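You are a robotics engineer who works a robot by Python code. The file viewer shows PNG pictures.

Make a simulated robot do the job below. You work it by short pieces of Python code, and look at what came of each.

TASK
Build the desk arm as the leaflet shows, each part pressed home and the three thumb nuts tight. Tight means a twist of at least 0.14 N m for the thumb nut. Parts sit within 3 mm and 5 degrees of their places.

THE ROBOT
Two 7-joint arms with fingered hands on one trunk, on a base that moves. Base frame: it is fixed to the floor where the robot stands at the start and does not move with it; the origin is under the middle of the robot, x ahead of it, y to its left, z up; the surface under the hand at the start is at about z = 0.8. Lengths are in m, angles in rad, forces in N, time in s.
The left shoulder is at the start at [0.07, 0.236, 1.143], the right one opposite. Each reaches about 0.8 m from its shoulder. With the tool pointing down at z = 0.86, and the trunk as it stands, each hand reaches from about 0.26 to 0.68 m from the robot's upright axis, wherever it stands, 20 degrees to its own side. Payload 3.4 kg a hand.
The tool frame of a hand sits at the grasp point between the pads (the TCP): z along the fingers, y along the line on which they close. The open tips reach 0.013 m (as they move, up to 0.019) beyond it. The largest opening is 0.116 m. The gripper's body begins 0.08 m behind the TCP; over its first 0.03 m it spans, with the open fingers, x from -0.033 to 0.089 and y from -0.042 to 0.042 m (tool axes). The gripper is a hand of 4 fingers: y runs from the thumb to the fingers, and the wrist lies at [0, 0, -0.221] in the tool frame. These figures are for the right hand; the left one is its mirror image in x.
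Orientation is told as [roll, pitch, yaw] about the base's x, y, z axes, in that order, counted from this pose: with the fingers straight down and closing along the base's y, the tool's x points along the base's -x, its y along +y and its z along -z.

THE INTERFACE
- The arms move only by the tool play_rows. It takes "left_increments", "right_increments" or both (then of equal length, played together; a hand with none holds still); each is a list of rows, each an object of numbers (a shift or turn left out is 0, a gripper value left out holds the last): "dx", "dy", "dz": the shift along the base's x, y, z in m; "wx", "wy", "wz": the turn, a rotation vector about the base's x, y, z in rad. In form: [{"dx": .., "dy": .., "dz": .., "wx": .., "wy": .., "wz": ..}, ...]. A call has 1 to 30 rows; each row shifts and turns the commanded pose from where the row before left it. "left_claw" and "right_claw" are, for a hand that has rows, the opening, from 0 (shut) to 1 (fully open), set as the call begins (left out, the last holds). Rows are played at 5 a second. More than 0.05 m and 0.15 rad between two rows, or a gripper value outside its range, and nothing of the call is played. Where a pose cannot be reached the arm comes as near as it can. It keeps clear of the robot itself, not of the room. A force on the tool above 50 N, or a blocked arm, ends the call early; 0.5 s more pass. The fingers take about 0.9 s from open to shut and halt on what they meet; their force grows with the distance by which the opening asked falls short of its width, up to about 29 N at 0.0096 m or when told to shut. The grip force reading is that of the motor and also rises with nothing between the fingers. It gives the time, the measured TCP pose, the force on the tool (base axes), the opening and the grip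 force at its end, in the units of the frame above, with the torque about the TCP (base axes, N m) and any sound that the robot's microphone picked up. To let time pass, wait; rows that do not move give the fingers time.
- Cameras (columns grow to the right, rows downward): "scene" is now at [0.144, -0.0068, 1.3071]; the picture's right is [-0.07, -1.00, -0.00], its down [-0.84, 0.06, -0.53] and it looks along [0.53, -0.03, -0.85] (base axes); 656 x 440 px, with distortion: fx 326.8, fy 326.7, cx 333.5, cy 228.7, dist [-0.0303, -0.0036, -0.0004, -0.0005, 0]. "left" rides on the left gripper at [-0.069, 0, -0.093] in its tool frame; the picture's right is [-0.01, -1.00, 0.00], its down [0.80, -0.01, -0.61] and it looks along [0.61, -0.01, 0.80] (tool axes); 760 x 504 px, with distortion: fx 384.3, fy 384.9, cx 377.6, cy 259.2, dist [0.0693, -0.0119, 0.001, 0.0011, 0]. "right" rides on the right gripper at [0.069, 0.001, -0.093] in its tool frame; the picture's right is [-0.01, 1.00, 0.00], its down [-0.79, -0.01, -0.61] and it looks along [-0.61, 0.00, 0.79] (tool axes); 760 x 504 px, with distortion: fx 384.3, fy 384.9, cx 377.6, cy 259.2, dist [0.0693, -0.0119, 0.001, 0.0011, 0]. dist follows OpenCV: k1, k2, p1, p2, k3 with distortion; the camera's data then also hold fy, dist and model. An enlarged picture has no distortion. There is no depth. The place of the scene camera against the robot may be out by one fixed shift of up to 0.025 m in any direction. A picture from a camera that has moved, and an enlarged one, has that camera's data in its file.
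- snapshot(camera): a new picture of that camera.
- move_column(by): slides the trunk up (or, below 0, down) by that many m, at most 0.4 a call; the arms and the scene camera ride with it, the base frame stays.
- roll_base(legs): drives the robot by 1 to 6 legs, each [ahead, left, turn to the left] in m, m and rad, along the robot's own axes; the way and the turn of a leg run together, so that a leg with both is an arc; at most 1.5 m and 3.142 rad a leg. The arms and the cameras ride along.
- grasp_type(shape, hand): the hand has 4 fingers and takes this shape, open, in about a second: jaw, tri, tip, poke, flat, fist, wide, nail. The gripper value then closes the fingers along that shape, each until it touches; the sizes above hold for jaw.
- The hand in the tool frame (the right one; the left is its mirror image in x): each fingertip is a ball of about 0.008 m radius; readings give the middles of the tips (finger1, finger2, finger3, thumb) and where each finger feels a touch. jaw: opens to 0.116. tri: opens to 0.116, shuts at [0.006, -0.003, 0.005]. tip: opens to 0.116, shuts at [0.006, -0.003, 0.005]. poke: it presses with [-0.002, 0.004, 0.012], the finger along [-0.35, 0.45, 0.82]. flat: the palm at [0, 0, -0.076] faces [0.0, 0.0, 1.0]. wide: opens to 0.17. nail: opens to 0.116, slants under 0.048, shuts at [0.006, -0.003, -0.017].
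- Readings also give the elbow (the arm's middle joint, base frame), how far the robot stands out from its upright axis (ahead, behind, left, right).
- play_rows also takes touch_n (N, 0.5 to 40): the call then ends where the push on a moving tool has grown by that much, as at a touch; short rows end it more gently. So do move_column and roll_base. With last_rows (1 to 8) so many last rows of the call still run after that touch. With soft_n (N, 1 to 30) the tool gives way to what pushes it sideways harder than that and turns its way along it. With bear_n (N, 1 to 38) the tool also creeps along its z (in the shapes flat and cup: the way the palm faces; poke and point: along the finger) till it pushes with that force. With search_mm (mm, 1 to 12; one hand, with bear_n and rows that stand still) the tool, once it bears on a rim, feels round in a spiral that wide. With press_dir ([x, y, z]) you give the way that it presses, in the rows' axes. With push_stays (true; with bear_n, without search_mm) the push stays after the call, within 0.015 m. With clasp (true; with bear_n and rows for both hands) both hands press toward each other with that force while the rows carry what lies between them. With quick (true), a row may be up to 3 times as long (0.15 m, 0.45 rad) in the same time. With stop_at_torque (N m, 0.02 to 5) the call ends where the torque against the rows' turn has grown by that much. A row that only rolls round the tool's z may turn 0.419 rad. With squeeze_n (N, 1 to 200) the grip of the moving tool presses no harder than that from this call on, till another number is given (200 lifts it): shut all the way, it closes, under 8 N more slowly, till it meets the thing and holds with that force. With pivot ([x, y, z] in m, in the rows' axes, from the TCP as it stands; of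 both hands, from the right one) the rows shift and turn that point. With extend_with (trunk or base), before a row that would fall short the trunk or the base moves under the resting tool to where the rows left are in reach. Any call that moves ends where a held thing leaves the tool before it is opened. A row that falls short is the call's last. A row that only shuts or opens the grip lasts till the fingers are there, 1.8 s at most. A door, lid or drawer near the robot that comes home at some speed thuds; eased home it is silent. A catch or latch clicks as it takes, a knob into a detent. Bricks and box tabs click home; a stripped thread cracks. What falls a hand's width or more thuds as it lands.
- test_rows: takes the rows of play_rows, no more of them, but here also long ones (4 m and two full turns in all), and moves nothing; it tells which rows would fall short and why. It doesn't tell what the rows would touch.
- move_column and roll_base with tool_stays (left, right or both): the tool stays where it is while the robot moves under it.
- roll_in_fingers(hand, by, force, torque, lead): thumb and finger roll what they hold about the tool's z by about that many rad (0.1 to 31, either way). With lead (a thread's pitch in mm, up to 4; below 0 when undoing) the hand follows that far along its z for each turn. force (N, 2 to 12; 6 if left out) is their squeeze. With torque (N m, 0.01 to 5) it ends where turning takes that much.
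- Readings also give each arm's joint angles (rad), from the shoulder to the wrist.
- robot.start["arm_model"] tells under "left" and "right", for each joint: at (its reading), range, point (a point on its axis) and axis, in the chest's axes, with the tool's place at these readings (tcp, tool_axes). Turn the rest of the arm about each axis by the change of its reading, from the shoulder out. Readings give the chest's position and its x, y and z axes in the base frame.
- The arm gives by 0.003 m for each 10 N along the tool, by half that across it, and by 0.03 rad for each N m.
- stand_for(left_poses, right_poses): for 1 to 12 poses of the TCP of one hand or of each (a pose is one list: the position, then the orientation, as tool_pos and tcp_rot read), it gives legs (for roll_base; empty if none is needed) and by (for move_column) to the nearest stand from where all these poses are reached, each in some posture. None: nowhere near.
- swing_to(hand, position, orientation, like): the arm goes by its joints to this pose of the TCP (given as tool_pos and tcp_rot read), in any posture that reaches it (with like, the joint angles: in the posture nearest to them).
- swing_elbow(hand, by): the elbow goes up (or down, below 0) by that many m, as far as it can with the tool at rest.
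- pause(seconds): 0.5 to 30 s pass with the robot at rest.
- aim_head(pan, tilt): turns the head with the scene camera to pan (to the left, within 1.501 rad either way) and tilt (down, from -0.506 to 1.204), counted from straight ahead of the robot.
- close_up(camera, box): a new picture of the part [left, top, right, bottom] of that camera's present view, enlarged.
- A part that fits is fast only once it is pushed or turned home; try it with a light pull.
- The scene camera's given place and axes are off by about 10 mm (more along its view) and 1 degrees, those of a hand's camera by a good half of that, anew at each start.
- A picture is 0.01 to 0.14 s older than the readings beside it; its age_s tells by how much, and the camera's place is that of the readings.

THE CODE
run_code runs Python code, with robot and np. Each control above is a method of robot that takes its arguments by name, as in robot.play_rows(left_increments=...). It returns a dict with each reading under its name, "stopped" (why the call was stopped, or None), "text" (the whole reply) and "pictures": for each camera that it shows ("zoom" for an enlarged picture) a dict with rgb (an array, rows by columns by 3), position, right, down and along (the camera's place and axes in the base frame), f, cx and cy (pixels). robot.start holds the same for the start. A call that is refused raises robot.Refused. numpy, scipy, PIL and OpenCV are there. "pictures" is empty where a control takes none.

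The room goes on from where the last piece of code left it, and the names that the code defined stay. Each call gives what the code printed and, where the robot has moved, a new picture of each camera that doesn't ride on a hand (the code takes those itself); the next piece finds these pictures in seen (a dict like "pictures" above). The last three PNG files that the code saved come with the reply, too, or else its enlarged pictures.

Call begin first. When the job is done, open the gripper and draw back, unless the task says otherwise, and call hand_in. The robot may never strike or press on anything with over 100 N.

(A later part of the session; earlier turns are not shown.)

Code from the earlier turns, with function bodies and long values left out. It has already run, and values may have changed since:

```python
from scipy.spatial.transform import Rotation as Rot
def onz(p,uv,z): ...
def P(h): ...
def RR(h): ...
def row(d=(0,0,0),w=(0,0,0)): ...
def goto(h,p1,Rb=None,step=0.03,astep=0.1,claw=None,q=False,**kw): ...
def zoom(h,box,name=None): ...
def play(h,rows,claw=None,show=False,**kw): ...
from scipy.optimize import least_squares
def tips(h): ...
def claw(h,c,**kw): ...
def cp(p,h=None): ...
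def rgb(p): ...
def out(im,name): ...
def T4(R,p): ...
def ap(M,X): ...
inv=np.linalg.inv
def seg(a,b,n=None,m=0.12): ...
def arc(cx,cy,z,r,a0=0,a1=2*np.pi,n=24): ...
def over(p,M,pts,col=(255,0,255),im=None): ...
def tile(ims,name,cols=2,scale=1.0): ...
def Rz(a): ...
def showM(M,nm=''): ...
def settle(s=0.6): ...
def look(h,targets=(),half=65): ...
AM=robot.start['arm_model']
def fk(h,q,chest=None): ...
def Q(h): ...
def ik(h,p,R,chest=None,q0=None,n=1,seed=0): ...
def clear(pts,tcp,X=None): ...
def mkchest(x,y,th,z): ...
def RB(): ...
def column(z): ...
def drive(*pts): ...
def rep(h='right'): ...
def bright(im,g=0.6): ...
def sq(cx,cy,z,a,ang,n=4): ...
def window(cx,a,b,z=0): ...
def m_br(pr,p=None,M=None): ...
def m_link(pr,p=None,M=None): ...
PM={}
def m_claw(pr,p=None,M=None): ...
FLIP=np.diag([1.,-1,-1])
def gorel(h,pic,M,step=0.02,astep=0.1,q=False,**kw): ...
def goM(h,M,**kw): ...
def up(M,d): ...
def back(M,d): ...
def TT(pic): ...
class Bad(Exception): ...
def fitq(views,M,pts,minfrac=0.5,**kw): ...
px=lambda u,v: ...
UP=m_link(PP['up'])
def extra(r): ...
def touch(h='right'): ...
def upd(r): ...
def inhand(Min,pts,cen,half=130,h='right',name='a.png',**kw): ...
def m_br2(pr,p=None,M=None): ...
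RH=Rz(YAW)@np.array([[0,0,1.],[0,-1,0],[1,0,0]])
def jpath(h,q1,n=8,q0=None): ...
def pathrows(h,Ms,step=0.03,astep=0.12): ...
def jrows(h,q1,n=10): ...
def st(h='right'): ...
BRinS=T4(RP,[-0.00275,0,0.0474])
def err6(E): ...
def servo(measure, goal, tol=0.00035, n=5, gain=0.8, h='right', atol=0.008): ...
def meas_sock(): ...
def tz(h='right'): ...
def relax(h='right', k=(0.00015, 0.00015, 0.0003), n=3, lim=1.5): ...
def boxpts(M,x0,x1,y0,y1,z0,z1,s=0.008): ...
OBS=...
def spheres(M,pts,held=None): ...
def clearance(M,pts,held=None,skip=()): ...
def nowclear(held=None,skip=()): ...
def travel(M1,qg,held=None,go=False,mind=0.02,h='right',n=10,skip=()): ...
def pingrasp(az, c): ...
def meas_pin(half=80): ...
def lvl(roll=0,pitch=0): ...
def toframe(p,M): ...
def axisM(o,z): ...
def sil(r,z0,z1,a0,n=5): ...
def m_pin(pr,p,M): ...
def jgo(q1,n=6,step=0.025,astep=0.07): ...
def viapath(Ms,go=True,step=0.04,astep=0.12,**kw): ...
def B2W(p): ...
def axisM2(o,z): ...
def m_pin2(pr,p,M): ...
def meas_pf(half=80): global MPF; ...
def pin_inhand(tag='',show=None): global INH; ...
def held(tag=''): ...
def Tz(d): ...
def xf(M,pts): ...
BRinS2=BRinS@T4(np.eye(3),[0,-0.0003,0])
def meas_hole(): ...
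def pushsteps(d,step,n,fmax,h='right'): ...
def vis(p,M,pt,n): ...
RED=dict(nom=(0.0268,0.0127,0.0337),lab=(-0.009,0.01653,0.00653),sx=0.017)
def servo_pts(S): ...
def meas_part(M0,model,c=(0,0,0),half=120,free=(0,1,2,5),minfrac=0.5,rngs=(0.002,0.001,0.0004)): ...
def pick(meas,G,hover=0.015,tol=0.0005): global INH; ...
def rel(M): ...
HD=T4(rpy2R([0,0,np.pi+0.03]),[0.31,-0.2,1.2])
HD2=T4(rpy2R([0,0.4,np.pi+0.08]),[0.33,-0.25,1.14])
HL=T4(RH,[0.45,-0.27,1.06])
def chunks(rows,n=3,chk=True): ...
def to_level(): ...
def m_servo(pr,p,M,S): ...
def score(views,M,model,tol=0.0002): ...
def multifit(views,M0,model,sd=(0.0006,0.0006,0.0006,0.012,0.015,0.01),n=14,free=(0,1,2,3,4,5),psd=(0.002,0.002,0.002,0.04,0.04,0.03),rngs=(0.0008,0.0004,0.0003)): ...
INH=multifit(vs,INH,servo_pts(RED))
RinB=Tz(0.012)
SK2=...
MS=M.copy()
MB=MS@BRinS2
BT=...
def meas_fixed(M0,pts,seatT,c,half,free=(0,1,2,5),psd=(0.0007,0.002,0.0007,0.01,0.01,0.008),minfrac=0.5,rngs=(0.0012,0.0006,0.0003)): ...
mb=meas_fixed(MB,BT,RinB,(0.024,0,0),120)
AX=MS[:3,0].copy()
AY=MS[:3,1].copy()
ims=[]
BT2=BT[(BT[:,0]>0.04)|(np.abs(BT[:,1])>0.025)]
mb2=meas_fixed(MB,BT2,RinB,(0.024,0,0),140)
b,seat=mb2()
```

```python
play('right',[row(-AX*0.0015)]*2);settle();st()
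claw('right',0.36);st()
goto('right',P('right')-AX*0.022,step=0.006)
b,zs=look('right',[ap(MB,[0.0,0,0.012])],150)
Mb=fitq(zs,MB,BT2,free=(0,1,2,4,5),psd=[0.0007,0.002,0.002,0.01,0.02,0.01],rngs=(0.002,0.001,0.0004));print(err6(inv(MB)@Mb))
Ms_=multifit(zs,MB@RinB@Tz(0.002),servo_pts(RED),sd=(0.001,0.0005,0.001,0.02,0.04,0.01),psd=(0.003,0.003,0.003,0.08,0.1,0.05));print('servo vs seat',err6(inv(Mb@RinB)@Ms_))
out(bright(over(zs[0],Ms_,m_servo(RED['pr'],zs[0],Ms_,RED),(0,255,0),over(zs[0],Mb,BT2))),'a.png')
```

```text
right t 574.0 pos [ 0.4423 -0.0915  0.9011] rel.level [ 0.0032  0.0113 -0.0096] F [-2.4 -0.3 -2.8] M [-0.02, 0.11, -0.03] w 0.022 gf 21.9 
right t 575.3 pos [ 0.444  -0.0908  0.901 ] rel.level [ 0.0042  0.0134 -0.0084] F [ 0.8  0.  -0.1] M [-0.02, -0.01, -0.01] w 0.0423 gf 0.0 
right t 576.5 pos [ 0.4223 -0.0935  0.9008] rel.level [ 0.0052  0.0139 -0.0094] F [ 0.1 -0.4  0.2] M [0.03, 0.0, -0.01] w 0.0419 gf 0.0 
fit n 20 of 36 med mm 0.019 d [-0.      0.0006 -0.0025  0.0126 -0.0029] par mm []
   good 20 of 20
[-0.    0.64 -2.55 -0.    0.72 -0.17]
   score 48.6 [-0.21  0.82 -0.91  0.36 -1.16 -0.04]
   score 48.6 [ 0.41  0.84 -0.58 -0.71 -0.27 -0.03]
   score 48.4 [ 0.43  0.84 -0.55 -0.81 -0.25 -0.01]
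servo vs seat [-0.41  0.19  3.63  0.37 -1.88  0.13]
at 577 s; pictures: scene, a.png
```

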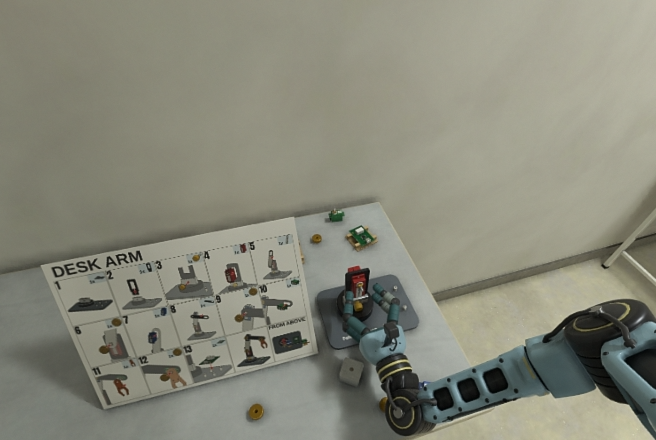

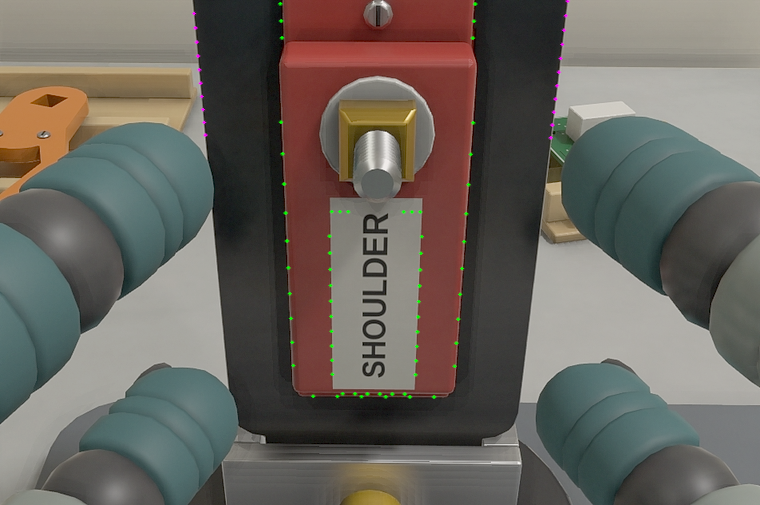

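```python
goto('right',P('right')-AX*0.004+[0,0,0.016],lvl(0,0)@np.eye(3),step=0.006)
claw('right',0.02,squeeze_n=20);st();print(tips('right'))
r=play('right',[row(AX*0.002)]*10,touch_n=1.5);st();touch()
pushsteps(AX,0.0008,10,7.5);touch()
b,zs=look('right',[ap(MB,[0.0,0,0.012])],170);out(bright(rgb(zs[0])),'a.png')
```

```text
right t 578.5 pos [ 0.4188 -0.0934  0.9161] rel.level [-0.004  -0.0039  0.0043] F [-0.3 -0.8 -0.5] M [0.02, -0.02, -0.01] w 0.0419 gf 0.1 
right t 580.5 pos [ 0.4187 -0.0934  0.9161] rel.level [-0.004  -0.0031  0.0037] F [-0.1  1.1 -0.7] M [0.05, -0.04, -0.03] w 0.0023 gf 0.0 
[[ 0.0188  0.0074  0.0037]
 [-0.0189  0.006   0.0031]
 [-0.0185 -0.0083  0.0036]
 [ 0.0185 -0.0073  0.0039]]
  > stopped in row 9 (right hand): the force on the tool changed by as much as was asked; the commanded pose now lies on the row's line, as far along as the tool got
right t 582.8 pos [ 0.4299 -0.0916  0.9169] rel.level [-0.003  -0.0033  0.0035] F [ 0.8  0.2 -0.3] M [-0.01, 0.0, -0.07] w 0.0019 gf 0.1 STOP stopped in row 9 (right hand): the force on the tool changed by as much as was asked; the commanded pose now lies on the row's line, as far along as the tool got
   touch None
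   0 along 422.4 f 1.4 [-1.39 -0.4  -0.35] [0.0, 0.06, 0.01] 
   1 along 425.0 f 3.6 [-3.54 -0.57 -0.69] [-0.02, 0.09, 0.0] 
   2 along 425.1 f 5.8 [-5.68 -1.27  1.54] [-0.04, 0.14, -0.07] 
   3 along 425.1 f 6.2 [-6.12 -1.49  1.8 ] [-0.05, 0.14, -0.03] 
  > heard: snap
   4 along 424.8 f 10.1 [-9.9  -3.02  3.2 ] [-0.09, 0.18, -0.1] 
   touch [None, [-0.023, 0.0094, 0.0138], [-0.0226, -0.011, 0.0141], None]
at 589 s; pictures: scene, a.png
```

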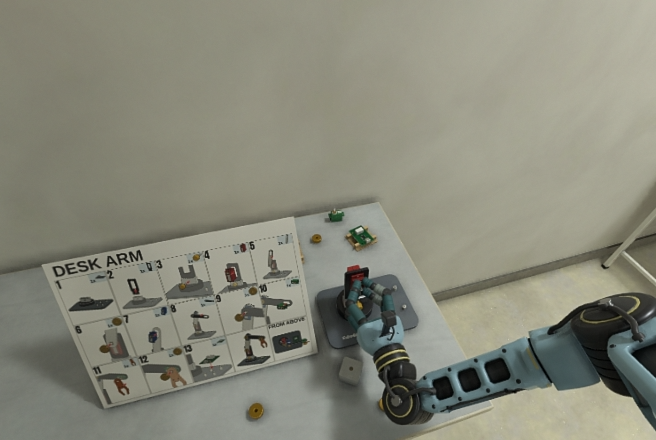

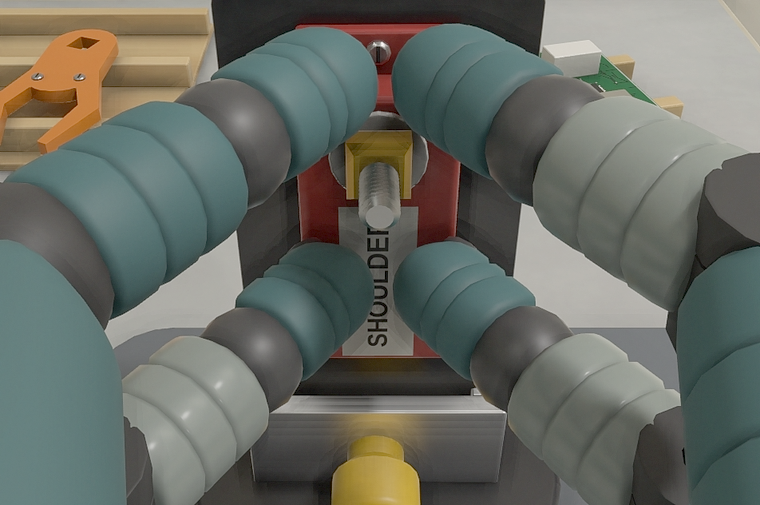

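```python
goto('right',P('right')-AX*0.025,step=0.005);claw('right',1)
goto('right',P('right')-AX*0.02+[0,0,0.005],step=0.01)
def shoot(pts,halves):
    b,zs=look('right',pts,halves);return b,zs
VA=[]
for d in([0,0,0],[0,-0.05,0.03]):
    goto('right',P('right')+d,Rz(0.3 if d[1] else 0)@RH,step=0.015,q=True);nowclear()
    VA.append(shoot([ap(MS,[0,0,-0.01]),ap(MB,[0.005,0,0.005])],[70,135]))
M=multifit([v[1][0] for v in VA],MS,SK2,free=(0,1,2,5),psd=(0.003,0.003,0.0007,1,1,0.03),n=5,sd=(0.001,0.001,0,0,0,0.005),rngs=(0.0015,0.0008,0.0004));showM(M);MS=M.copy()
BO=np.vstack([seg((0.0428,-0.02,0),(0.0428,0.02,0),12)]+[seg((-0.04,g*0.0259,0),(0.037,g*0.0259,0),24) for g in(1,-1)])
vs=[v[1][1] for v in VA]
Mb=multifit(vs,MS@BRinS2,BO,sd=(0.0003,0.0005,0.001,0.005,0.015,0.005),n=8,psd=(0.0005,0.001,0.002,0.01,0.04,0.01));print('bracket',err6(inv(MS@BRinS)@Mb))
Ms_=multifit(vs,Mb@RinB,servo_pts(RED),n=10);print('servo vs seat',err6(inv(Mb@RinB)@Ms_))
tile([bright(over(v,Ms_,m_servo(RED['pr'],v,Ms_,RED),(0,255,0),over(v,Mb,BO))) for v in vs]+[bright(over(v[1][0],MS,SK2)) for v in VA],'a.png',2,0.9)
```

```text
right t 590.6 pos [ 0.4109 -0.0923  0.9165] rel.level [-0.002  -0.0002 -0.    ] F [-0.2  0.2 -0.2] M [0.02, -0.01, 0.0] w 0.0018 gf 0.0 
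right t 592.9 pos [ 0.392  -0.0951  0.9204] rel.level [-0.004  -0.0004 -0.0011] F [-0.1  0.4 -1. ] M [0.0, 0.02, -0.02] w 0.1153 gf 0.1 
   q [ 0.744  0.791 -1.953  1.772 -1.049 -1.496 -2.47 ] clear {'leaf': 0.062, 'br': 0.052, 'blue': 0.044, 'pin': 0.055, 'base': 0.067, 'table': 0.062}
   q [ 0.911  1.138 -2.079  1.876 -1.388 -1.162 -2.182] clear {'br': 0.062, 'blue': 0.049}
   score 88.9 [-0.07  0.76  0.14  0.    0.   -0.55]
   score 88.9 [-0.1   0.76  0.16  0.    0.   -0.55]
   score 88.4 [-0.1   0.76  0.16  0.    0.   -0.5 ]
 [ 0.4585 -0.0896  0.8531] euler [0.     0.     0.0644]
   score 102.1 [-0.36  0.07 -1.73  0.42  1.66 -0.07]
   score 102.1 [-0.35  0.08 -1.73  0.41  1.68 -0.04]
   score 102.0 [-0.35  0.07 -1.72  0.39  1.63 -0.06]
bracket [-0.36 -0.23 -1.73  0.42  1.66 -0.07]
   score 97.7 [ 0.27 -0.07  0.65  2.16  0.13 -0.24]
   score 97.6 [ 0.31 -0.05  0.84  0.48 -0.28 -0.12]
   score 97.2 [ 0.65  0.01  0.74 -0.06  0.7   0.3 ]
servo vs seat [ 0.27 -0.07  0.65  2.16  0.13 -0.24]
at 596 s; pictures: scene, a.png
```

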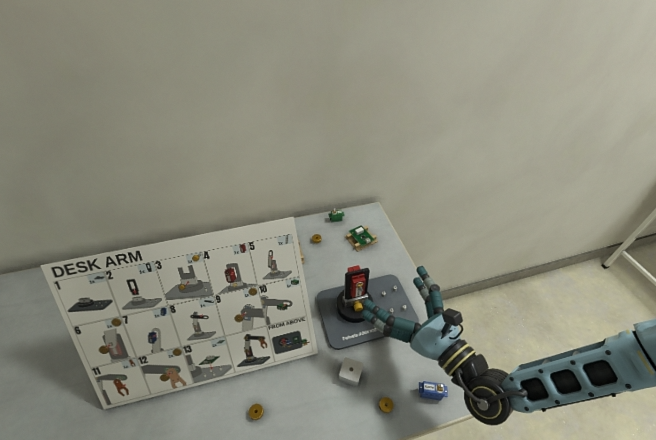

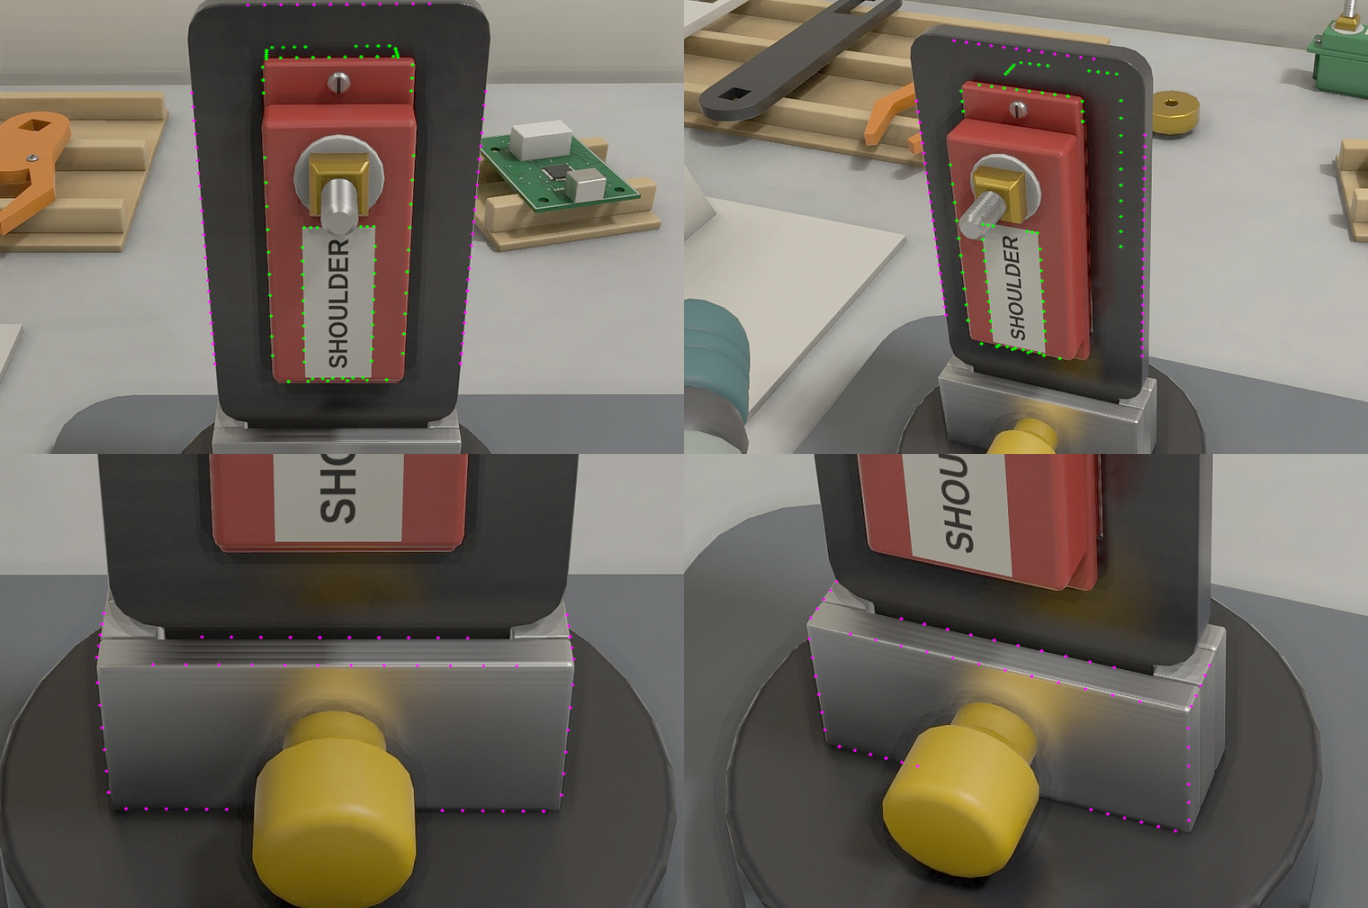

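```python
MB=Mb.copy();MRED=Mb@RinB
OBS['br']=np.vstack([boxpts(MB,-0.07,0.043,-0.026,0.026,-0.006,0),boxpts(MRED,-0.027,0.027,-0.013,0.013,-0.042,0.0)]);OBS.pop('red')
GU=T4(FLIP,[0.020,0,0.0017]);Mg=PM['up']@GU;print(Mg[:3,3])
def best_elbow(Mg,chest,q0=(1.4,0.3,-2.3,1.0,-1.3,0.9,-0.9)):
    o=[]
    for j3 in(-2.0,-2.3,-2.5):
        q=np.array(q0,float);q[2]=j3;rg=np.array(AM['right']['range'])
        def res(q):
            M,_=fk('right',q,chest);return np.r_[(M[:3,3]-Mg[:3,3])*100,Rot.from_matrix(M[:3,:3]@Mg[:3,:3].T).as_rotvec()*20,(q[2]-j3)*5]
        s=least_squares(res,q,bounds=(rg[:,0],rg[:,1]),max_nfev=30)
        if np.linalg.norm(s.fun[:6])<0.1: o.append((j3,s.x.round(2).tolist(),clear(fk('right',s.x,chest)[1],Mg[:3,3])[1]))
    return o
for stand in[(0.106,0.455,0.08,1.34),(0.14,0.40,0.08,1.34),(0.14,0.40,0.08,1.40),(0.15,0.30,0.08,1.36),(0.15,0.25,0.4,1.38),(0.15,0.2,0.6,1.40),(0.15,0.15,0.6,1.36)]:
    print(stand,[(a,c,q[1],q[3]) for a,q,c in best_elbow(Mg,mkchest(*stand))])
```

```text
[0.6164 0.2336 0.8239]
(0.106, 0.455, 0.08, 1.34) [(-2.0, np.float64(0.07), 0.63, 1.19), (-2.3, np.float64(0.08), 0.55, 1.19), (-2.5, np.float64(0.086), 0.47, 1.19)]
(0.14, 0.4, 0.08, 1.34) [(-2.0, np.float64(0.078), 0.6, 1.35), (-2.3, np.float64(0.09), 0.5, 1.35), (-2.5, np.float64(0.096), 0.4, 1.35)]
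(0.14, 0.4, 0.08, 1.4) [(-2.0, np.float64(0.082), 0.46, 1.07), (-2.3, np.float64(0.091), 0.38, 1.07), (-2.5, np.float64(0.095), 0.29, 1.07)]
(0.15, 0.3, 0.08, 1.36) [(-2.0, np.float64(0.083), 0.3, 1.16), (-2.3, np.float64(0.093), 0.2, 1.16), (-2.5, np.float64(0.098), 0.1, 1.16)]
(0.15, 0.25, 0.4, 1.38) [(-2.0, np.float64(0.105), 0.58, 1.36), (-2.3, np.float64(0.111), 0.48, 1.36), (-2.5, np.float64(0.113), 0.38, 1.36)]
(0.15, 0.2, 0.6, 1.4) [(-2.0, np.float64(0.113), 0.66, 1.36), (-2.3, np.float64(0.116), 0.57, 1.36), (-2.5, np.float64(0.117), 0.47, 1.36)]
(0.15, 0.15, 0.6, 1.36) [(-2.0, np.float64(0.113), 0.59, 1.39), (-2.3, np.float64(0.116), 0.49, 1.39), (-2.5, np.float64(0.116), 0.39, 1.39)]
at 596 s; pictures: none, as the robot has not moved
```

```python
def to_down():
    viapath([rel(HL)],step=0.035,astep=0.12)
    M=rel(HD2);q1=ik('right',M[:3,3],M[:3,:3],q0=np.array([1.5,1.76,-1.5,2.44,-1.8,1.27,-0.85]))[0][0]
    for k in(4,3,2,1):
        q0=Q('right');Ms=[fk('right',q0+(q1-q0)*t/k)[0] for t in(0.33,0.66,1)]
        if k==1: Ms[-1]=M
        chunks(pathrows('right',Ms,0.04,0.12),30);print('   ',Q('right'))
    viapath([rel(HD)],step=0.035,astep=0.12)
HOLD=False
goto('right',P('right')+[-0.01,-0.04,0.07],RH);column(1.38);to_down()
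drive((-0.05,0.25,0.35),(0.125,0.27,0.35));st();st('left')
upd(robot.aim_head(pan=-0.35,tilt=0.95))
```

```text
right t 597.6 pos [ 0.3806 -0.1847  1.0199] rel.level [-0.0008 -0.0011 -0.0047] F [ 0.  -0.2 -0.7] M [0.01, 0.01, -0.02] w 0.1151 gf 0.0 
column [-0.0842, 0.0598, 1.3805] None 
right t 600.5 pos [ 0.4482 -0.2735  1.1008] rel.level [-0.006   0.0032  0.0036] F [ 0.  -0.4 -0.2] M [0.03, -0.01, -0.03] w 0.1151 gf 0.2 
   q [ 1.018  1.384 -1.967  1.925 -1.171 -1.077 -2.173] clear {}
    [ 1.145  1.485 -1.85   2.066 -1.311 -0.492 -1.866]
    [ 0.731  1.585 -1.183  2.197 -1.457  0.101 -1.532]
    [ 0.81   1.689 -1.047  2.327 -1.634  0.642 -1.178]
    [ 0.866  1.813 -0.874  2.436 -1.733  1.15  -0.822]
right t 609.9 pos [ 0.3073 -0.2008  1.2345] rpy [ 0.005  0.001 -3.12 ] F [ 0.4 -0.5 -0.2] M [-0.04, 0.02, -0.01] w 0.1151 gf 0.1 
   q [ 1.096  1.264 -0.766  2.192 -1.487  1.936 -0.63 ] clear {}
base [0.1271 0.2661 0.352 ] None 
right t 613.6 pos [0.5745 0.1261 1.236 ] rpy [ 0.002  0.001 -2.843] F [ 0.   0.1 -0.4] M [0.01, -0.03, 0.01] w 0.1151 gf 0.1 
left t 613.6 pos [0.4015 0.7277 1.3233] rpy [-0.001 -0.002  0.659] F [-0.2 -0.4 -0.3] M [-0.02, 0.0, 0.0] w 0.116 gf 0.1
at 615 s; pictures: scene
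```

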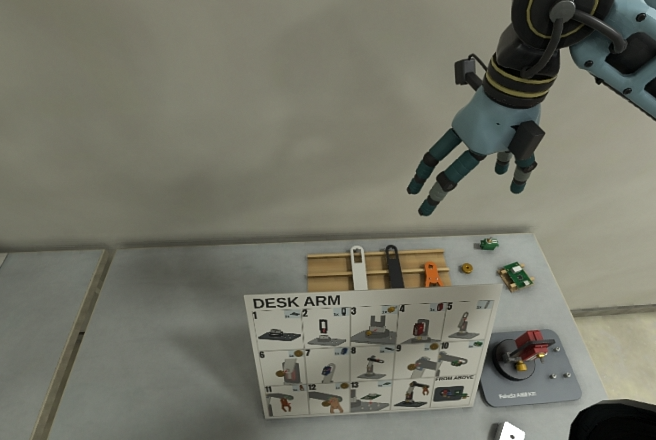

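```python
def elbow_up(j3=-2.2,n=4):
    for i in range(n):
        if Q('right')[2]<j3: break
        r=upd(robot.swing_elbow(hand='right',by=0.04));e=extra(r)
        if e: print(e);break
    rep()
claw('right',0.42)
viapath([up(Mg,0.33)]);elbow_up()
viapath([up(Mg,0.16)],step=0.025);rep();elbow_up()
viapath([up(Mg,0.06)],step=0.02);rep()
mu=meas_part(PM['up'],UP,c=(0.035,0,0),half=180);b,M=mu();showM(M);mu.show()
```

```text
right t 618.3 pos [0.6148 0.234  1.153 ] rpy [ 0.003  0.    -3.078] F [ 1.   0.4 -0.5] M [0.0, 0.02, -0.03] w 0.0478 gf 0.1 
   q [ 1.14   0.881 -1.073  1.934 -1.777  1.808 -0.321] clear {'wall': 0.069}
   q [ 2.152  0.815 -2.257  1.936 -1.279  1.222 -0.347] elbow [0.5066, -0.0357, 1.4733] clear [0.379 0.332 0.147]
right t 624.5 pos [0.6159 0.2331 0.9839] rpy [ 0.005 -0.002 -3.078] F [-0.3  0.6  1.1] M [0.05, 0.01, 0.0] w 0.0482 gf 0.1 
   q [ 1.658  0.735 -2.224  1.754 -1.618  0.977 -0.269] clear {'leaf': 0.069, 'wall': 0.067}
   q [ 1.658  0.735 -2.224  1.754 -1.618  0.977 -0.269] elbow [0.5342, -0.0069, 1.3777] clear [0.314 0.184 0.118]
   q [ 1.658  0.735 -2.224  1.754 -1.618  0.977 -0.269] elbow [0.5342, -0.0069, 1.3777] clear [0.314 0.184 0.118]
right t 626.1 pos [0.6188 0.2343 0.883 ] rpy [-0.004 -0.003 -3.078] F [-0.3  0.4 -0.4] M [0.02, -0.02, 0.08] w 0.0482 gf 0.0 
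   q [ 1.372  0.618 -2.18   1.485 -1.709  0.836 -0.311] clear {'leaf': 0.066, 'table': 0.07, 'wall': 0.065}
   q [ 1.372  0.618 -2.18   1.485 -1.709  0.836 -0.311] elbow [0.5343, 0.0223, 1.312] clear [0.247 0.125 0.12 ]
   good 50 of 50
 [0.597  0.2337 0.8235] euler [0.     0.     0.0616]
at 627 s; pictures: scene, a.png
```

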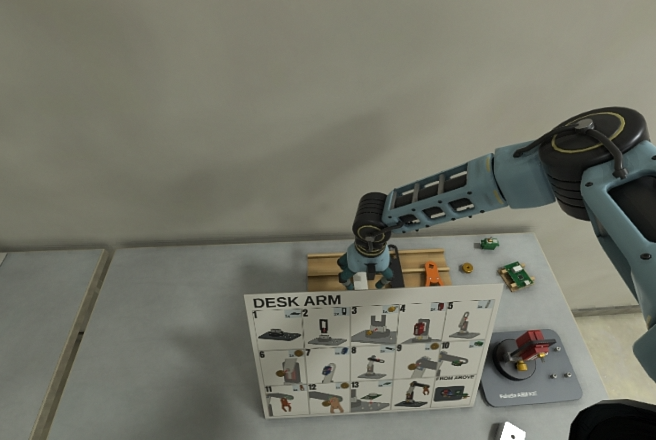

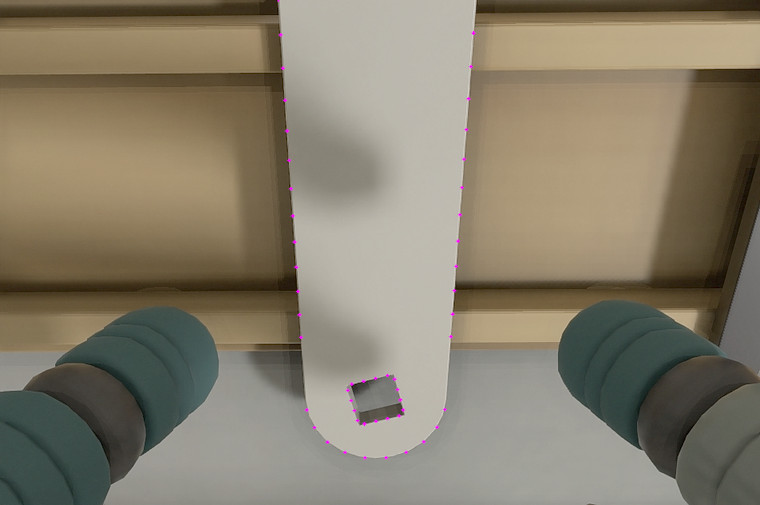

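```python
print('rail',[ap(inv(M),onz(mu.z,(520,v),0.8175))[0] for v in(292,314)])
mu=meas_part(PM['up'],UP,c=(0.025,0,0),half=230)
b,M=pick(mu,T4(FLIP,[0.0195,0,0.0020]));rep()
claw('right',0.0,squeeze_n=22);settle();st();touch()
INH=inv(TT(b))@M
play('right',[row((0,0,0.003))]*8,touch_n=6);st();touch();held()
UPH=UP[UP[:,0]<0.095]
INH=inhand(INH,UPH,[[0.065,0,0],[0.005,0,0]],half=130,psd=[0.002,0.002,0.002,0.02,0.02,0.02],rngs=(0.0015,0.0008,0.0004,0.0003))
```

```text
rail [np.float64(0.022818192576021246), np.float64(0.017772856989182628)]
   good 52 of 52
   good 49 of 49
   err mm/deg [-0.41  1.25 15.77  0.23  0.07  0.12] F [ 0.3  0.2 -0.2]
   good 48 of 48
   err mm/deg [ 0.29 -0.53  0.01 -0.35 -0.27  0.13] F [-0.4 -0.4  0.1]
   good 48 of 48
   err mm/deg [ 0.21 -0.36  0.51  0.1  -0.24 -0.36] F [-0.6 -0.6 -0.3]
   good 48 of 48
   err mm/deg [-0.07  0.25  0.06  0.09  0.21  0.15] F [-0.1 -0.6  0.3]
   q [ 1.211  0.51  -2.166  1.26  -1.695  0.752 -0.38 ] clear {'leaf': 0.052, 'table': 0.011, 'wall': 0.067}
   q [ 1.211  0.51  -2.166  1.26  -1.695  0.752 -0.38 ] elbow [0.5242, 0.0459, 1.2713] clear [0.206 0.1   0.119]
right t 636.6 pos [0.6168 0.2354 0.8246] rpy [-0.002 -0.004 -3.075] F [-0.4 -0.7 -0.1] M [-0.01, 0.04, 0.01] w 0.0274 gf 22.4 
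   touch [[0.0191, 0.0171, 0.004], [-0.0177, 0.0161, 0.005], [-0.0194, -0.0158, 0.0052], [0.0188, -0.0162, 0.004]]
right t 638.6 pos [0.6153 0.2354 0.8489] rpy [-0.001 -0.003 -3.076] F [ 0.   0.1 -0.5] M [-0.02, 0.0, -0.03] w 0.0274 gf 22.0 
   touch [[0.0186, 0.017, 0.0033], [-0.0182, 0.0159, 0.0051], [-0.0193, -0.0159, 0.0054], [0.0188, -0.0167, 0.0037]]
fit n 48 of 132 med mm 0.024 d [-0.0001 -0.0002  0.0005  0.0036 -0.0113 -0.002 ] par mm []
   good 48 of 48
part in tool [-0.0195  0.0004  0.0015] euler [0.002  0.0151 0.0046]
at 639 s; pictures: scene, a.png
```

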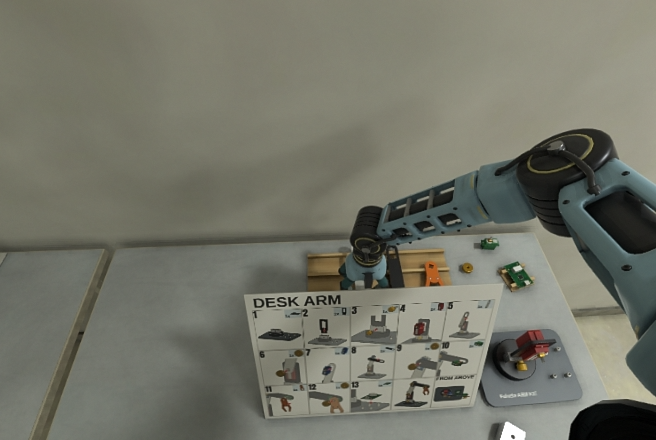

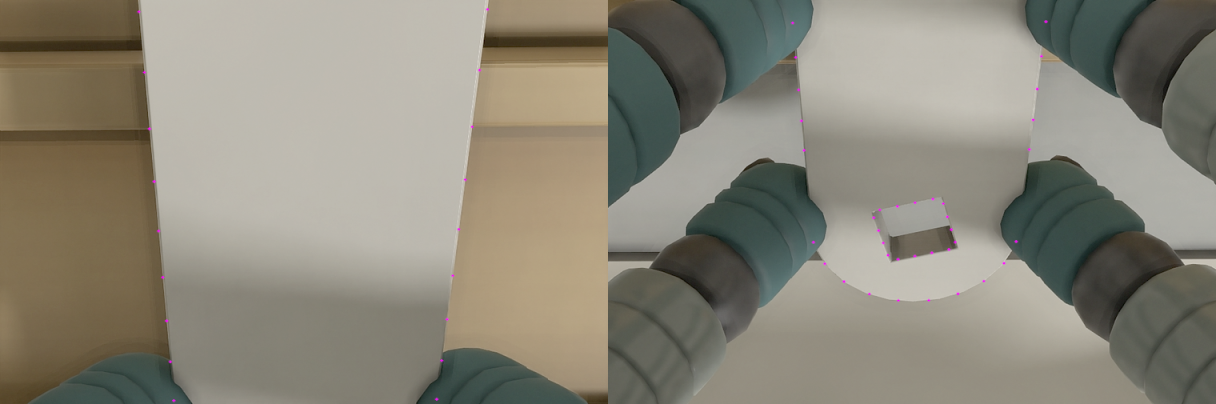

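```python
HOLD=True
viapath([T4(RR('right'),[0.617,0.23,1.0]),T4(RR('right'),[0.61,0.21,1.17]),T4(RR('right'),[0.55,0.13,1.23])],step=0.025);held()
drive((-0.07,0.2,0.3),(-0.095,-0.01,0.065));held();st();st('left')
to_level()
INH=inhand(INH,UPH,[[0.065,0,0],[0.005,0,0]],half=130,psd=[0.002,0.002,0.002,0.02,0.02,0.02],rngs=(0.0015,0.0008,0.0004,0.0003))
```

```text
right t 643.6 pos [0.5524 0.1258 1.2285] rpy [-0.003 -0.003 -3.075] F [ 0.2 -0.2 -1. ] M [-0.05, -0.01, -0.01] w 0.0275 gf 22.1 
   q [ 2.107  1.395 -1.874  2.29  -1.351  1.676 -0.389] clear {}
base [-0.0909 -0.0136  0.071 ] None 
right t 647.5 pos [ 0.2767 -0.2647  1.2283] rpy [-0.002 -0.004  2.924] F [-0.3 -0.4 -0.2] M [0.03, 0.0, -0.01] w 0.0282 gf 22.2 
left t 647.5 pos [0.3007 0.3546 1.3214] rpy [-0.001  0.003  0.377] F [-0.2  0.4  0.2] M [0.0, 0.03, -0.02] w 0.116 gf 0.0 
right t 648.8 pos [ 0.3016 -0.2789  1.2418] rpy [-0.003  0.001 -3.123] F [ 0.1  0.1 -0.3] M [-0.04, 0.03, 0.01] w 0.0282 gf 21.9 
   q [ 2.093  1.358 -1.847  2.176 -1.349  1.7   -0.698] clear {}
right t 650.4 pos [ 0.3221 -0.3288  1.1802] rpy [ 0.004  0.398 -3.076] F [ 0.6  0.4 -0.5] M [-0.03, -0.02, -0.04] w 0.0276 gf 22.6 
   q [ 1.965  1.773 -1.922  2.421 -1.847  1.342 -0.885] clear {}
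    [ 1.864  1.689 -2.053  2.302 -1.703  0.771 -1.196]
    [ 1.744  1.599 -2.183  2.178 -1.543  0.168 -1.517]
    [ 1.583  1.496 -2.279  2.053 -1.358 -0.454 -1.841]
    [ 1.213  1.367 -2.18   1.92  -1.147 -1.107 -2.155]
right t 657.3 pos [ 0.4412 -0.3472  1.1004] rel.level [-0.0168  0.0037 -0.001 ] F [-0.1 -0.5  0.1] M [0.0, 0.01, -0.03] w 0.0276 gf 22.4 
fit n 47 of 132 med mm 0.020 d [-0.0002  0.0001 -0.0003 -0.0027  0.0139  0.0138] par mm []
   good 47 of 47
part in tool [-0.0197  0.0003  0.0018] euler [-0.0007  0.0012 -0.0092]
at 658 s; pictures: scene, a.png
```

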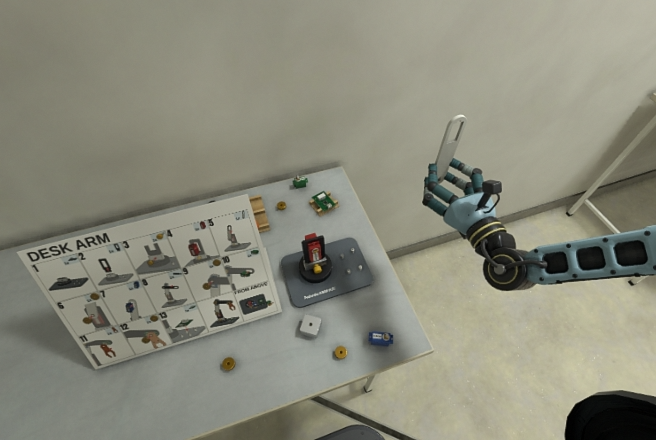

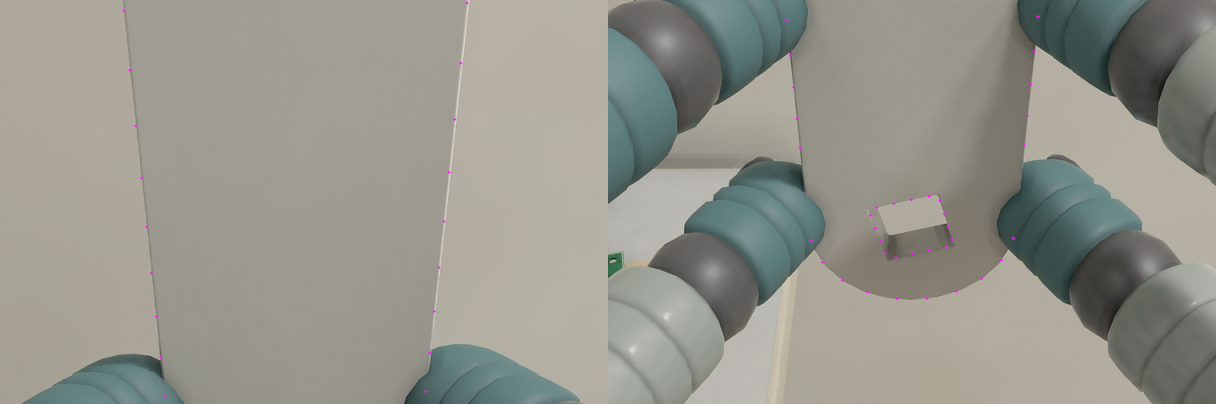

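```python
column(1.30)
UinR=T4(Rz(-0.2607),[0.01695,0,0.006])
Mt=MRED@UinR@Tz(0.035)@inv(INH);print(Mt[:3,3])
viapath([up(Mt,0.13)@Tz(-0.02),up(Mt,0.075)],step=0.025);held()
upd(robot.aim_head(pan=-0.2,tilt=0.8))
def m_shaft(S): 
    sx=S['sx'];return np.vstack([arc(sx,0,0.0005,0.0073,n=14),seg((sx+0.00475,-0.004,0.0005),(sx+0.00475,0.004,0.0005),4),arc(sx,0,0.0164,0.0018,n=8)])
def m_front(S): 
    a,b,fa,fz,H=S['pr'][:5];lx,la,lb=S['lab']
    return np.vstack([seg((lx-la,g*lb,0),(lx+la,g*lb,0),10) for g in(1,-1)]+[seg((lx-la,-lb,0),(lx-la,lb,0),6)]+[seg((-a,g*(b-0.0001),-0.0008),(a,g*(b-0.0001),-0.0008),12) for g in(1,-1)]+[seg((fa,-b,fz-0.0025),(fa,b,fz-0.0025),8)])
b,zs=look('right',[ap(MRED,[0.0,0,0.0]),ap(MS,[0,0,-0.01])],[95,70])
RF=np.vstack([m_front(RED),xf(inv(RinB),BO)])
M=multifit(zs[:1],MRED,RF,free=(0,1,2,4,5),sd=(0.0008,0.0008,0.0008,0,0.01,0.005),psd=(0.0007,0.002,0.002,0.01,0.02,0.01),n=8);print(err6(inv(MRED)@M))
M2=fitq(zs[1:],MS,SK2,free=(0,1,2,5),psd=[0.002,0.002,0.0007,1,1,0.005],minfrac=0.3);print(err6(inv(MS)@M2))
tile([bright(over(zs[0],M,m_shaft(RED),(0,255,0),over(zs[0],M,RF))),bright(over(zs[1],M2,SK2))],'a.png');zr=zs[0]
```

```text
column [-0.0909, -0.0094, 1.3019] None 
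[ 0.4042 -0.0987  0.9378]
right t 662.7 pos [ 0.403  -0.0955  1.0116] rel.level [-0.007  -0.028   0.2653] F [ 0.9 -1.1  0. ] M [0.03, 0.0, -0.04] w 0.0276 gf 22.0 
   q [ 0.995  0.696 -1.99   1.998 -0.778 -1.574 -2.433] clear {'br': 0.059}
   score 67.7 [-1.4   0.56 -0.01 -0.01  1.14  0.39]
   score 66.8 [-2.37  0.53  0.05 -0.   -0.52  0.13]
   score 64.8 [-0.94  0.47  0.44  0.    0.83  0.1 ]
[-1.4   0.56 -0.01 -0.01  1.14  0.39]
fit n 56 of 56 med mm 0.048 d [-0.0007  0.0004 -0.0005  0.0123] par mm []
   good 53 of 56
[-0.72  0.36 -0.55  0.    0.    0.7 ]
at 664 s; pictures: scene, a.png
```

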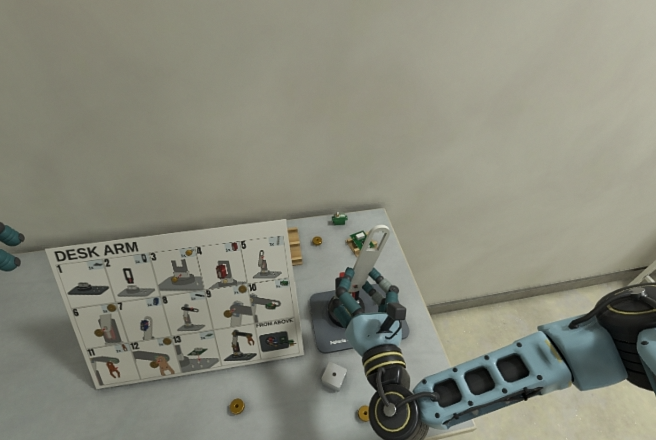

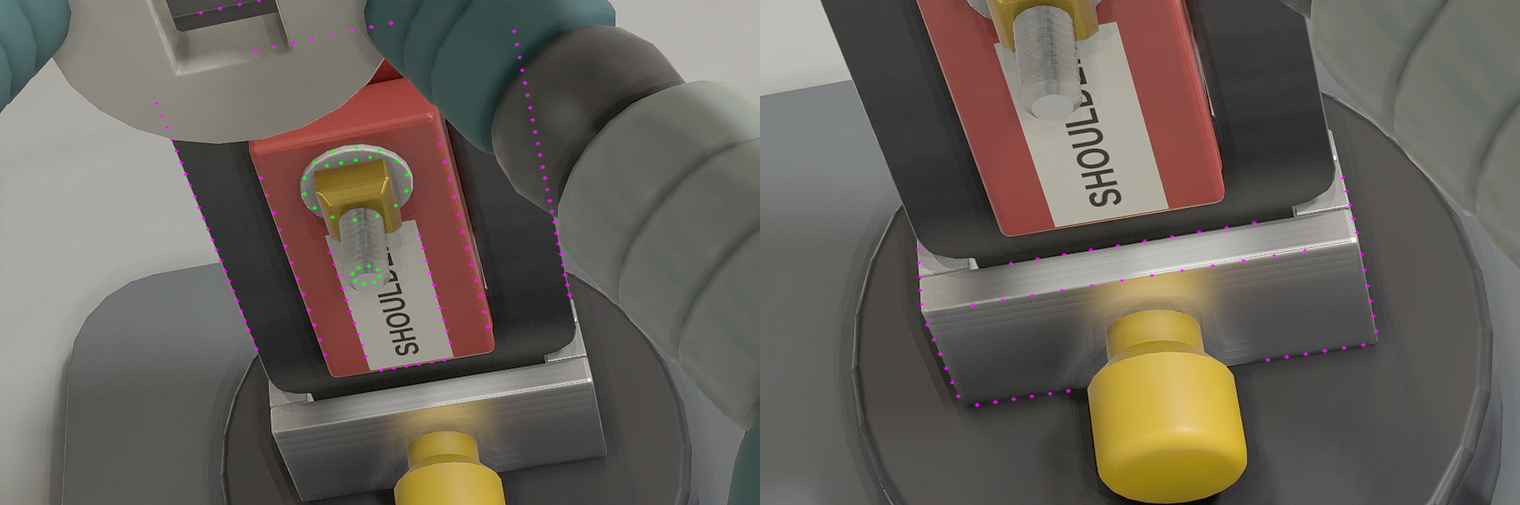

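```python
RinS=inv(MS)@MRED@Tz(0.0005)
out(bright(over(zr,M2@RinS,m_shaft(RED),(0,255,0),over(zr,M2@RinS,m_front(RED)))),'b.png')
ms=meas_fixed(MS,SK2,RinS@UinR,(0,0,-0.005),75,psd=(0.002,0.002,0.0007,1,1,0.004),minfrac=0.4)
gorel('right',b,M2@RinS@UinR@Tz(0.03)@inv(INH),step=0.012,touch_n=4)
b,seat=servo(ms,Tz(0.019),tol=0.0004,n=5,atol=0.01);ms.show();nowclear()
out(bright(rgb(zoom('right',[280,200,500,350]))),'c.png')
```

```text
right t 668.1 pos [ 0.4094 -0.0963  0.9368] rel.level [-0.004  -0.0273  0.2724] F [ 0.2  0.1 -0.4] M [-0.05, 0.02, -0.01] w 0.0279 gf 22.1 
   good 43 of 54
   err mm/deg [ 2.    1.38 11.77  0.6   0.07 -0.07] F [ 0.2  0.6 -0.2]
   good 48 of 56
   err mm/deg [-0.05 -0.29  0.09 -0.07 -0.08 -0.11] F [0.  0.  0.1]
   q [ 0.883  0.559 -2.012  1.653 -0.831 -1.504 -2.239] clear {'leaf': 0.058, 'br': 0.013, 'blue': 0.048, 'pin': 0.072, 'base': 0.068}
at 670 s; pictures: scene, b.png, a.png, c.png
```

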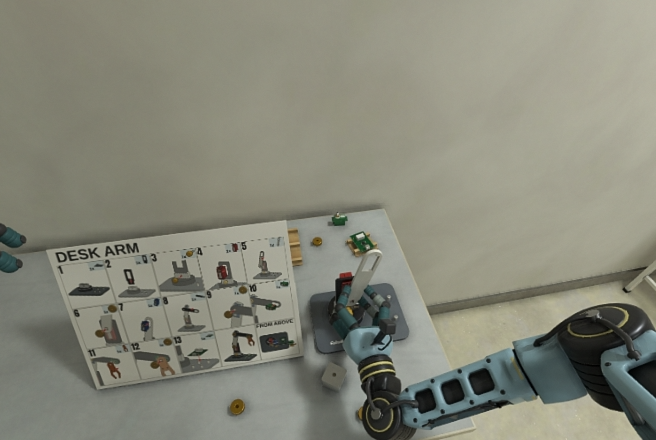

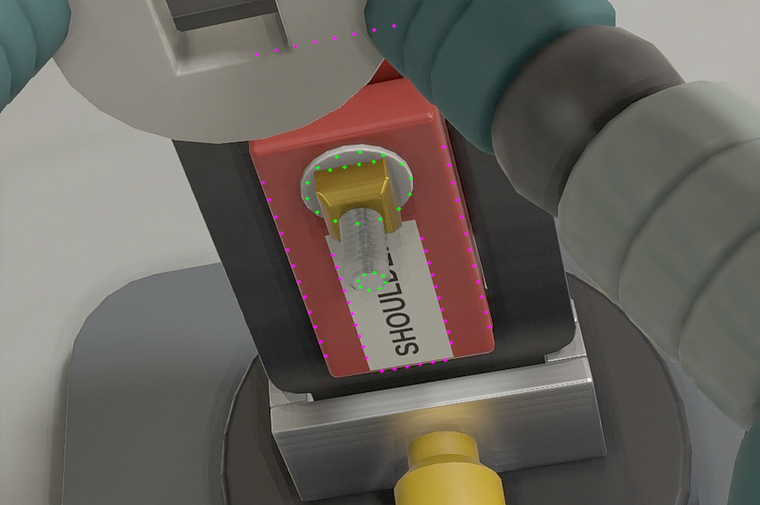

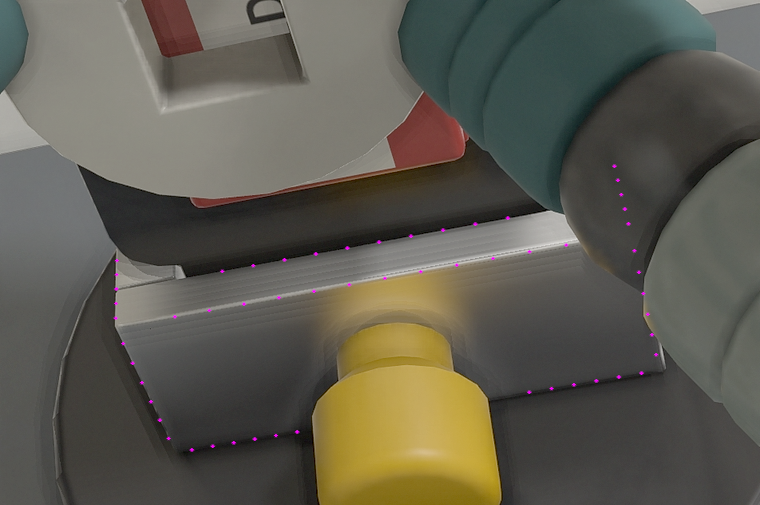

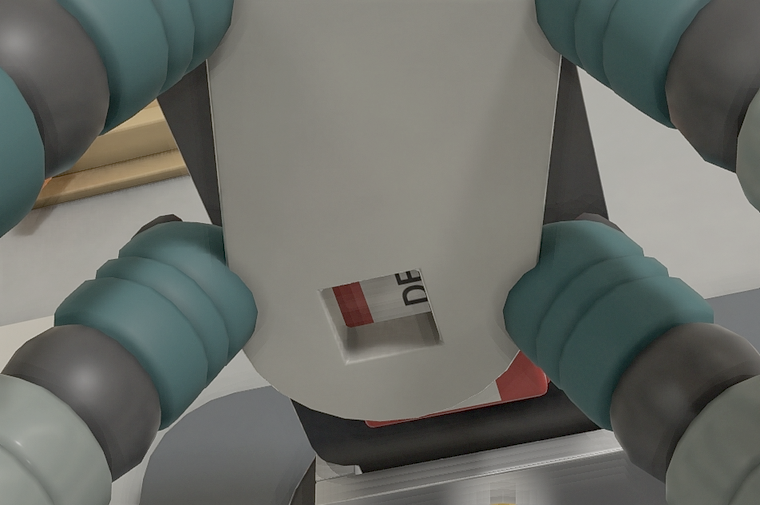

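```python
AXs=-seat[:3,2]
for k in range(3):
    r=play('right',[row(AXs*0.001)]*3,touch_n=2.5);st()
    if r['stopped']: break
b,seat=ms();print(err6(inv(seat)@TT(b)@INH))
z=cp(zoom('right',[325,250,455,336]));Mh=TT(b)@INH
out(bright(over(z,ms.last@RinS,m_shaft(RED),(0,255,0),over(z,Mh,UPH))),'a.png')
```

```text
right t 671.2 pos [ 0.4239 -0.098   0.936 ] rel.level [-0.0069 -0.028   0.2724] F [-0.3 -0.7 -1. ] M [0.0, 0.01, 0.0] w 0.0279 gf 22.2 
right t 672.2 pos [ 0.4272 -0.0974  0.9355] rel.level [-0.0079 -0.0276  0.2724] F [ 0.1 -0.4 -0.5] M [0.02, 0.02, -0.02] w 0.0279 gf 22.6 
right t 673.2 pos [ 0.4302 -0.0967  0.9361] rel.level [-0.0069 -0.028   0.2724] F [-0.2  0.2 -0.2] M [-0.01, 0.0, -0.01] w 0.0279 gf 21.6 
   good 49 of 56
[-1.15 -1.09  7.79 -0.23 -0.14 -0.09]
at 674 s; pictures: scene, a.png
```

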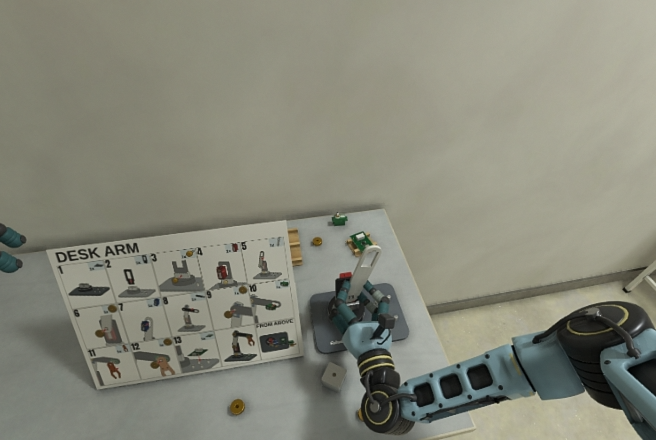

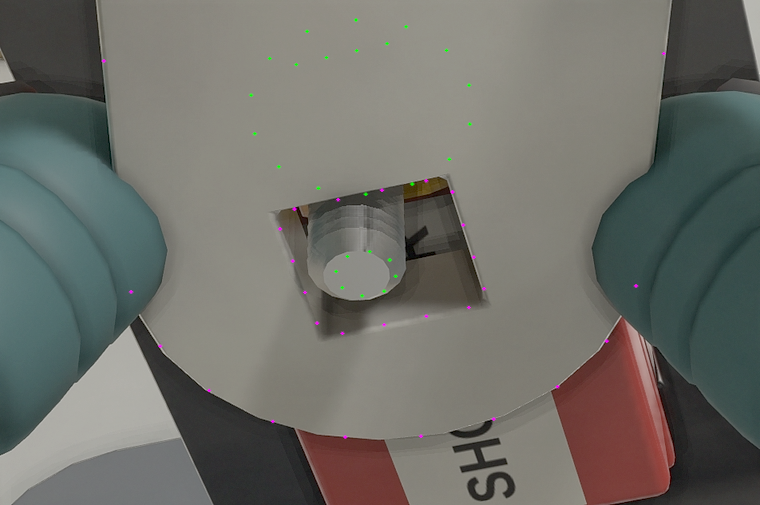

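```python
Rl=(TT(b)@INH)[:3,:3]
play('right',[row(Rl@[0.0009,0.0014,0])]);settle()
z=cp(zoom('right',[325,250,455,336]));i1=bright(rgb(z))
r=play('right',[row(AXs*0.001)]*2,touch_n=2.5)
pushsteps(AXs,0.001,12,5);touch()
b,seat=ms();print(err6(inv(seat)@TT(b)@INH))
z=cp(zoom('right',[325,250,455,336]));tile([i1,bright(rgb(z))],'a.png')
```

```text
0 along 395.3 f 2.8 [-2.85  0.86 -0.24] [0.04, 0.07, 0.0] 
   1 along 398.2 f 1.6 [-1.59  0.29  0.85] [-0.04, 0.02, 0.01] 
   2 along 398.8 f 3.4 [-3.32 -0.89  2.13] [0.01, 0.02, -0.03] 
   3 along 397.9 f 4.3 [-4.24 -0.05  2.63] [-0.02, 0.07, 0.01] 
   4 along 401.8 f 0.5 [-0.39 -0.23  1.47] [-0.01, -0.01, 0.01] 
   5 along 402.2 f 2.5 [-2.48  0.16  2.46] [0.01, 0.03, 0.03] 
   6 along 402.6 f 4.1 [-4.   -0.87  2.91] [0.01, 0.0, 0.0] 
   7 along 402.3 f 6.2 [-6.03 -1.08  2.9 ] [-0.02, 0.03, -0.01] 
   touch [[0.0195, 0.0165, 0.0038], [-0.0196, 0.0159, 0.0042], [-0.0188, -0.0162, 0.0044], [0.0194, -0.0162, 0.0038]]
   good 52 of 56
[ 0.42  0.28 -0.36 -0.3  -0.06 -0.12]
at 684 s; pictures: scene, a.png
```

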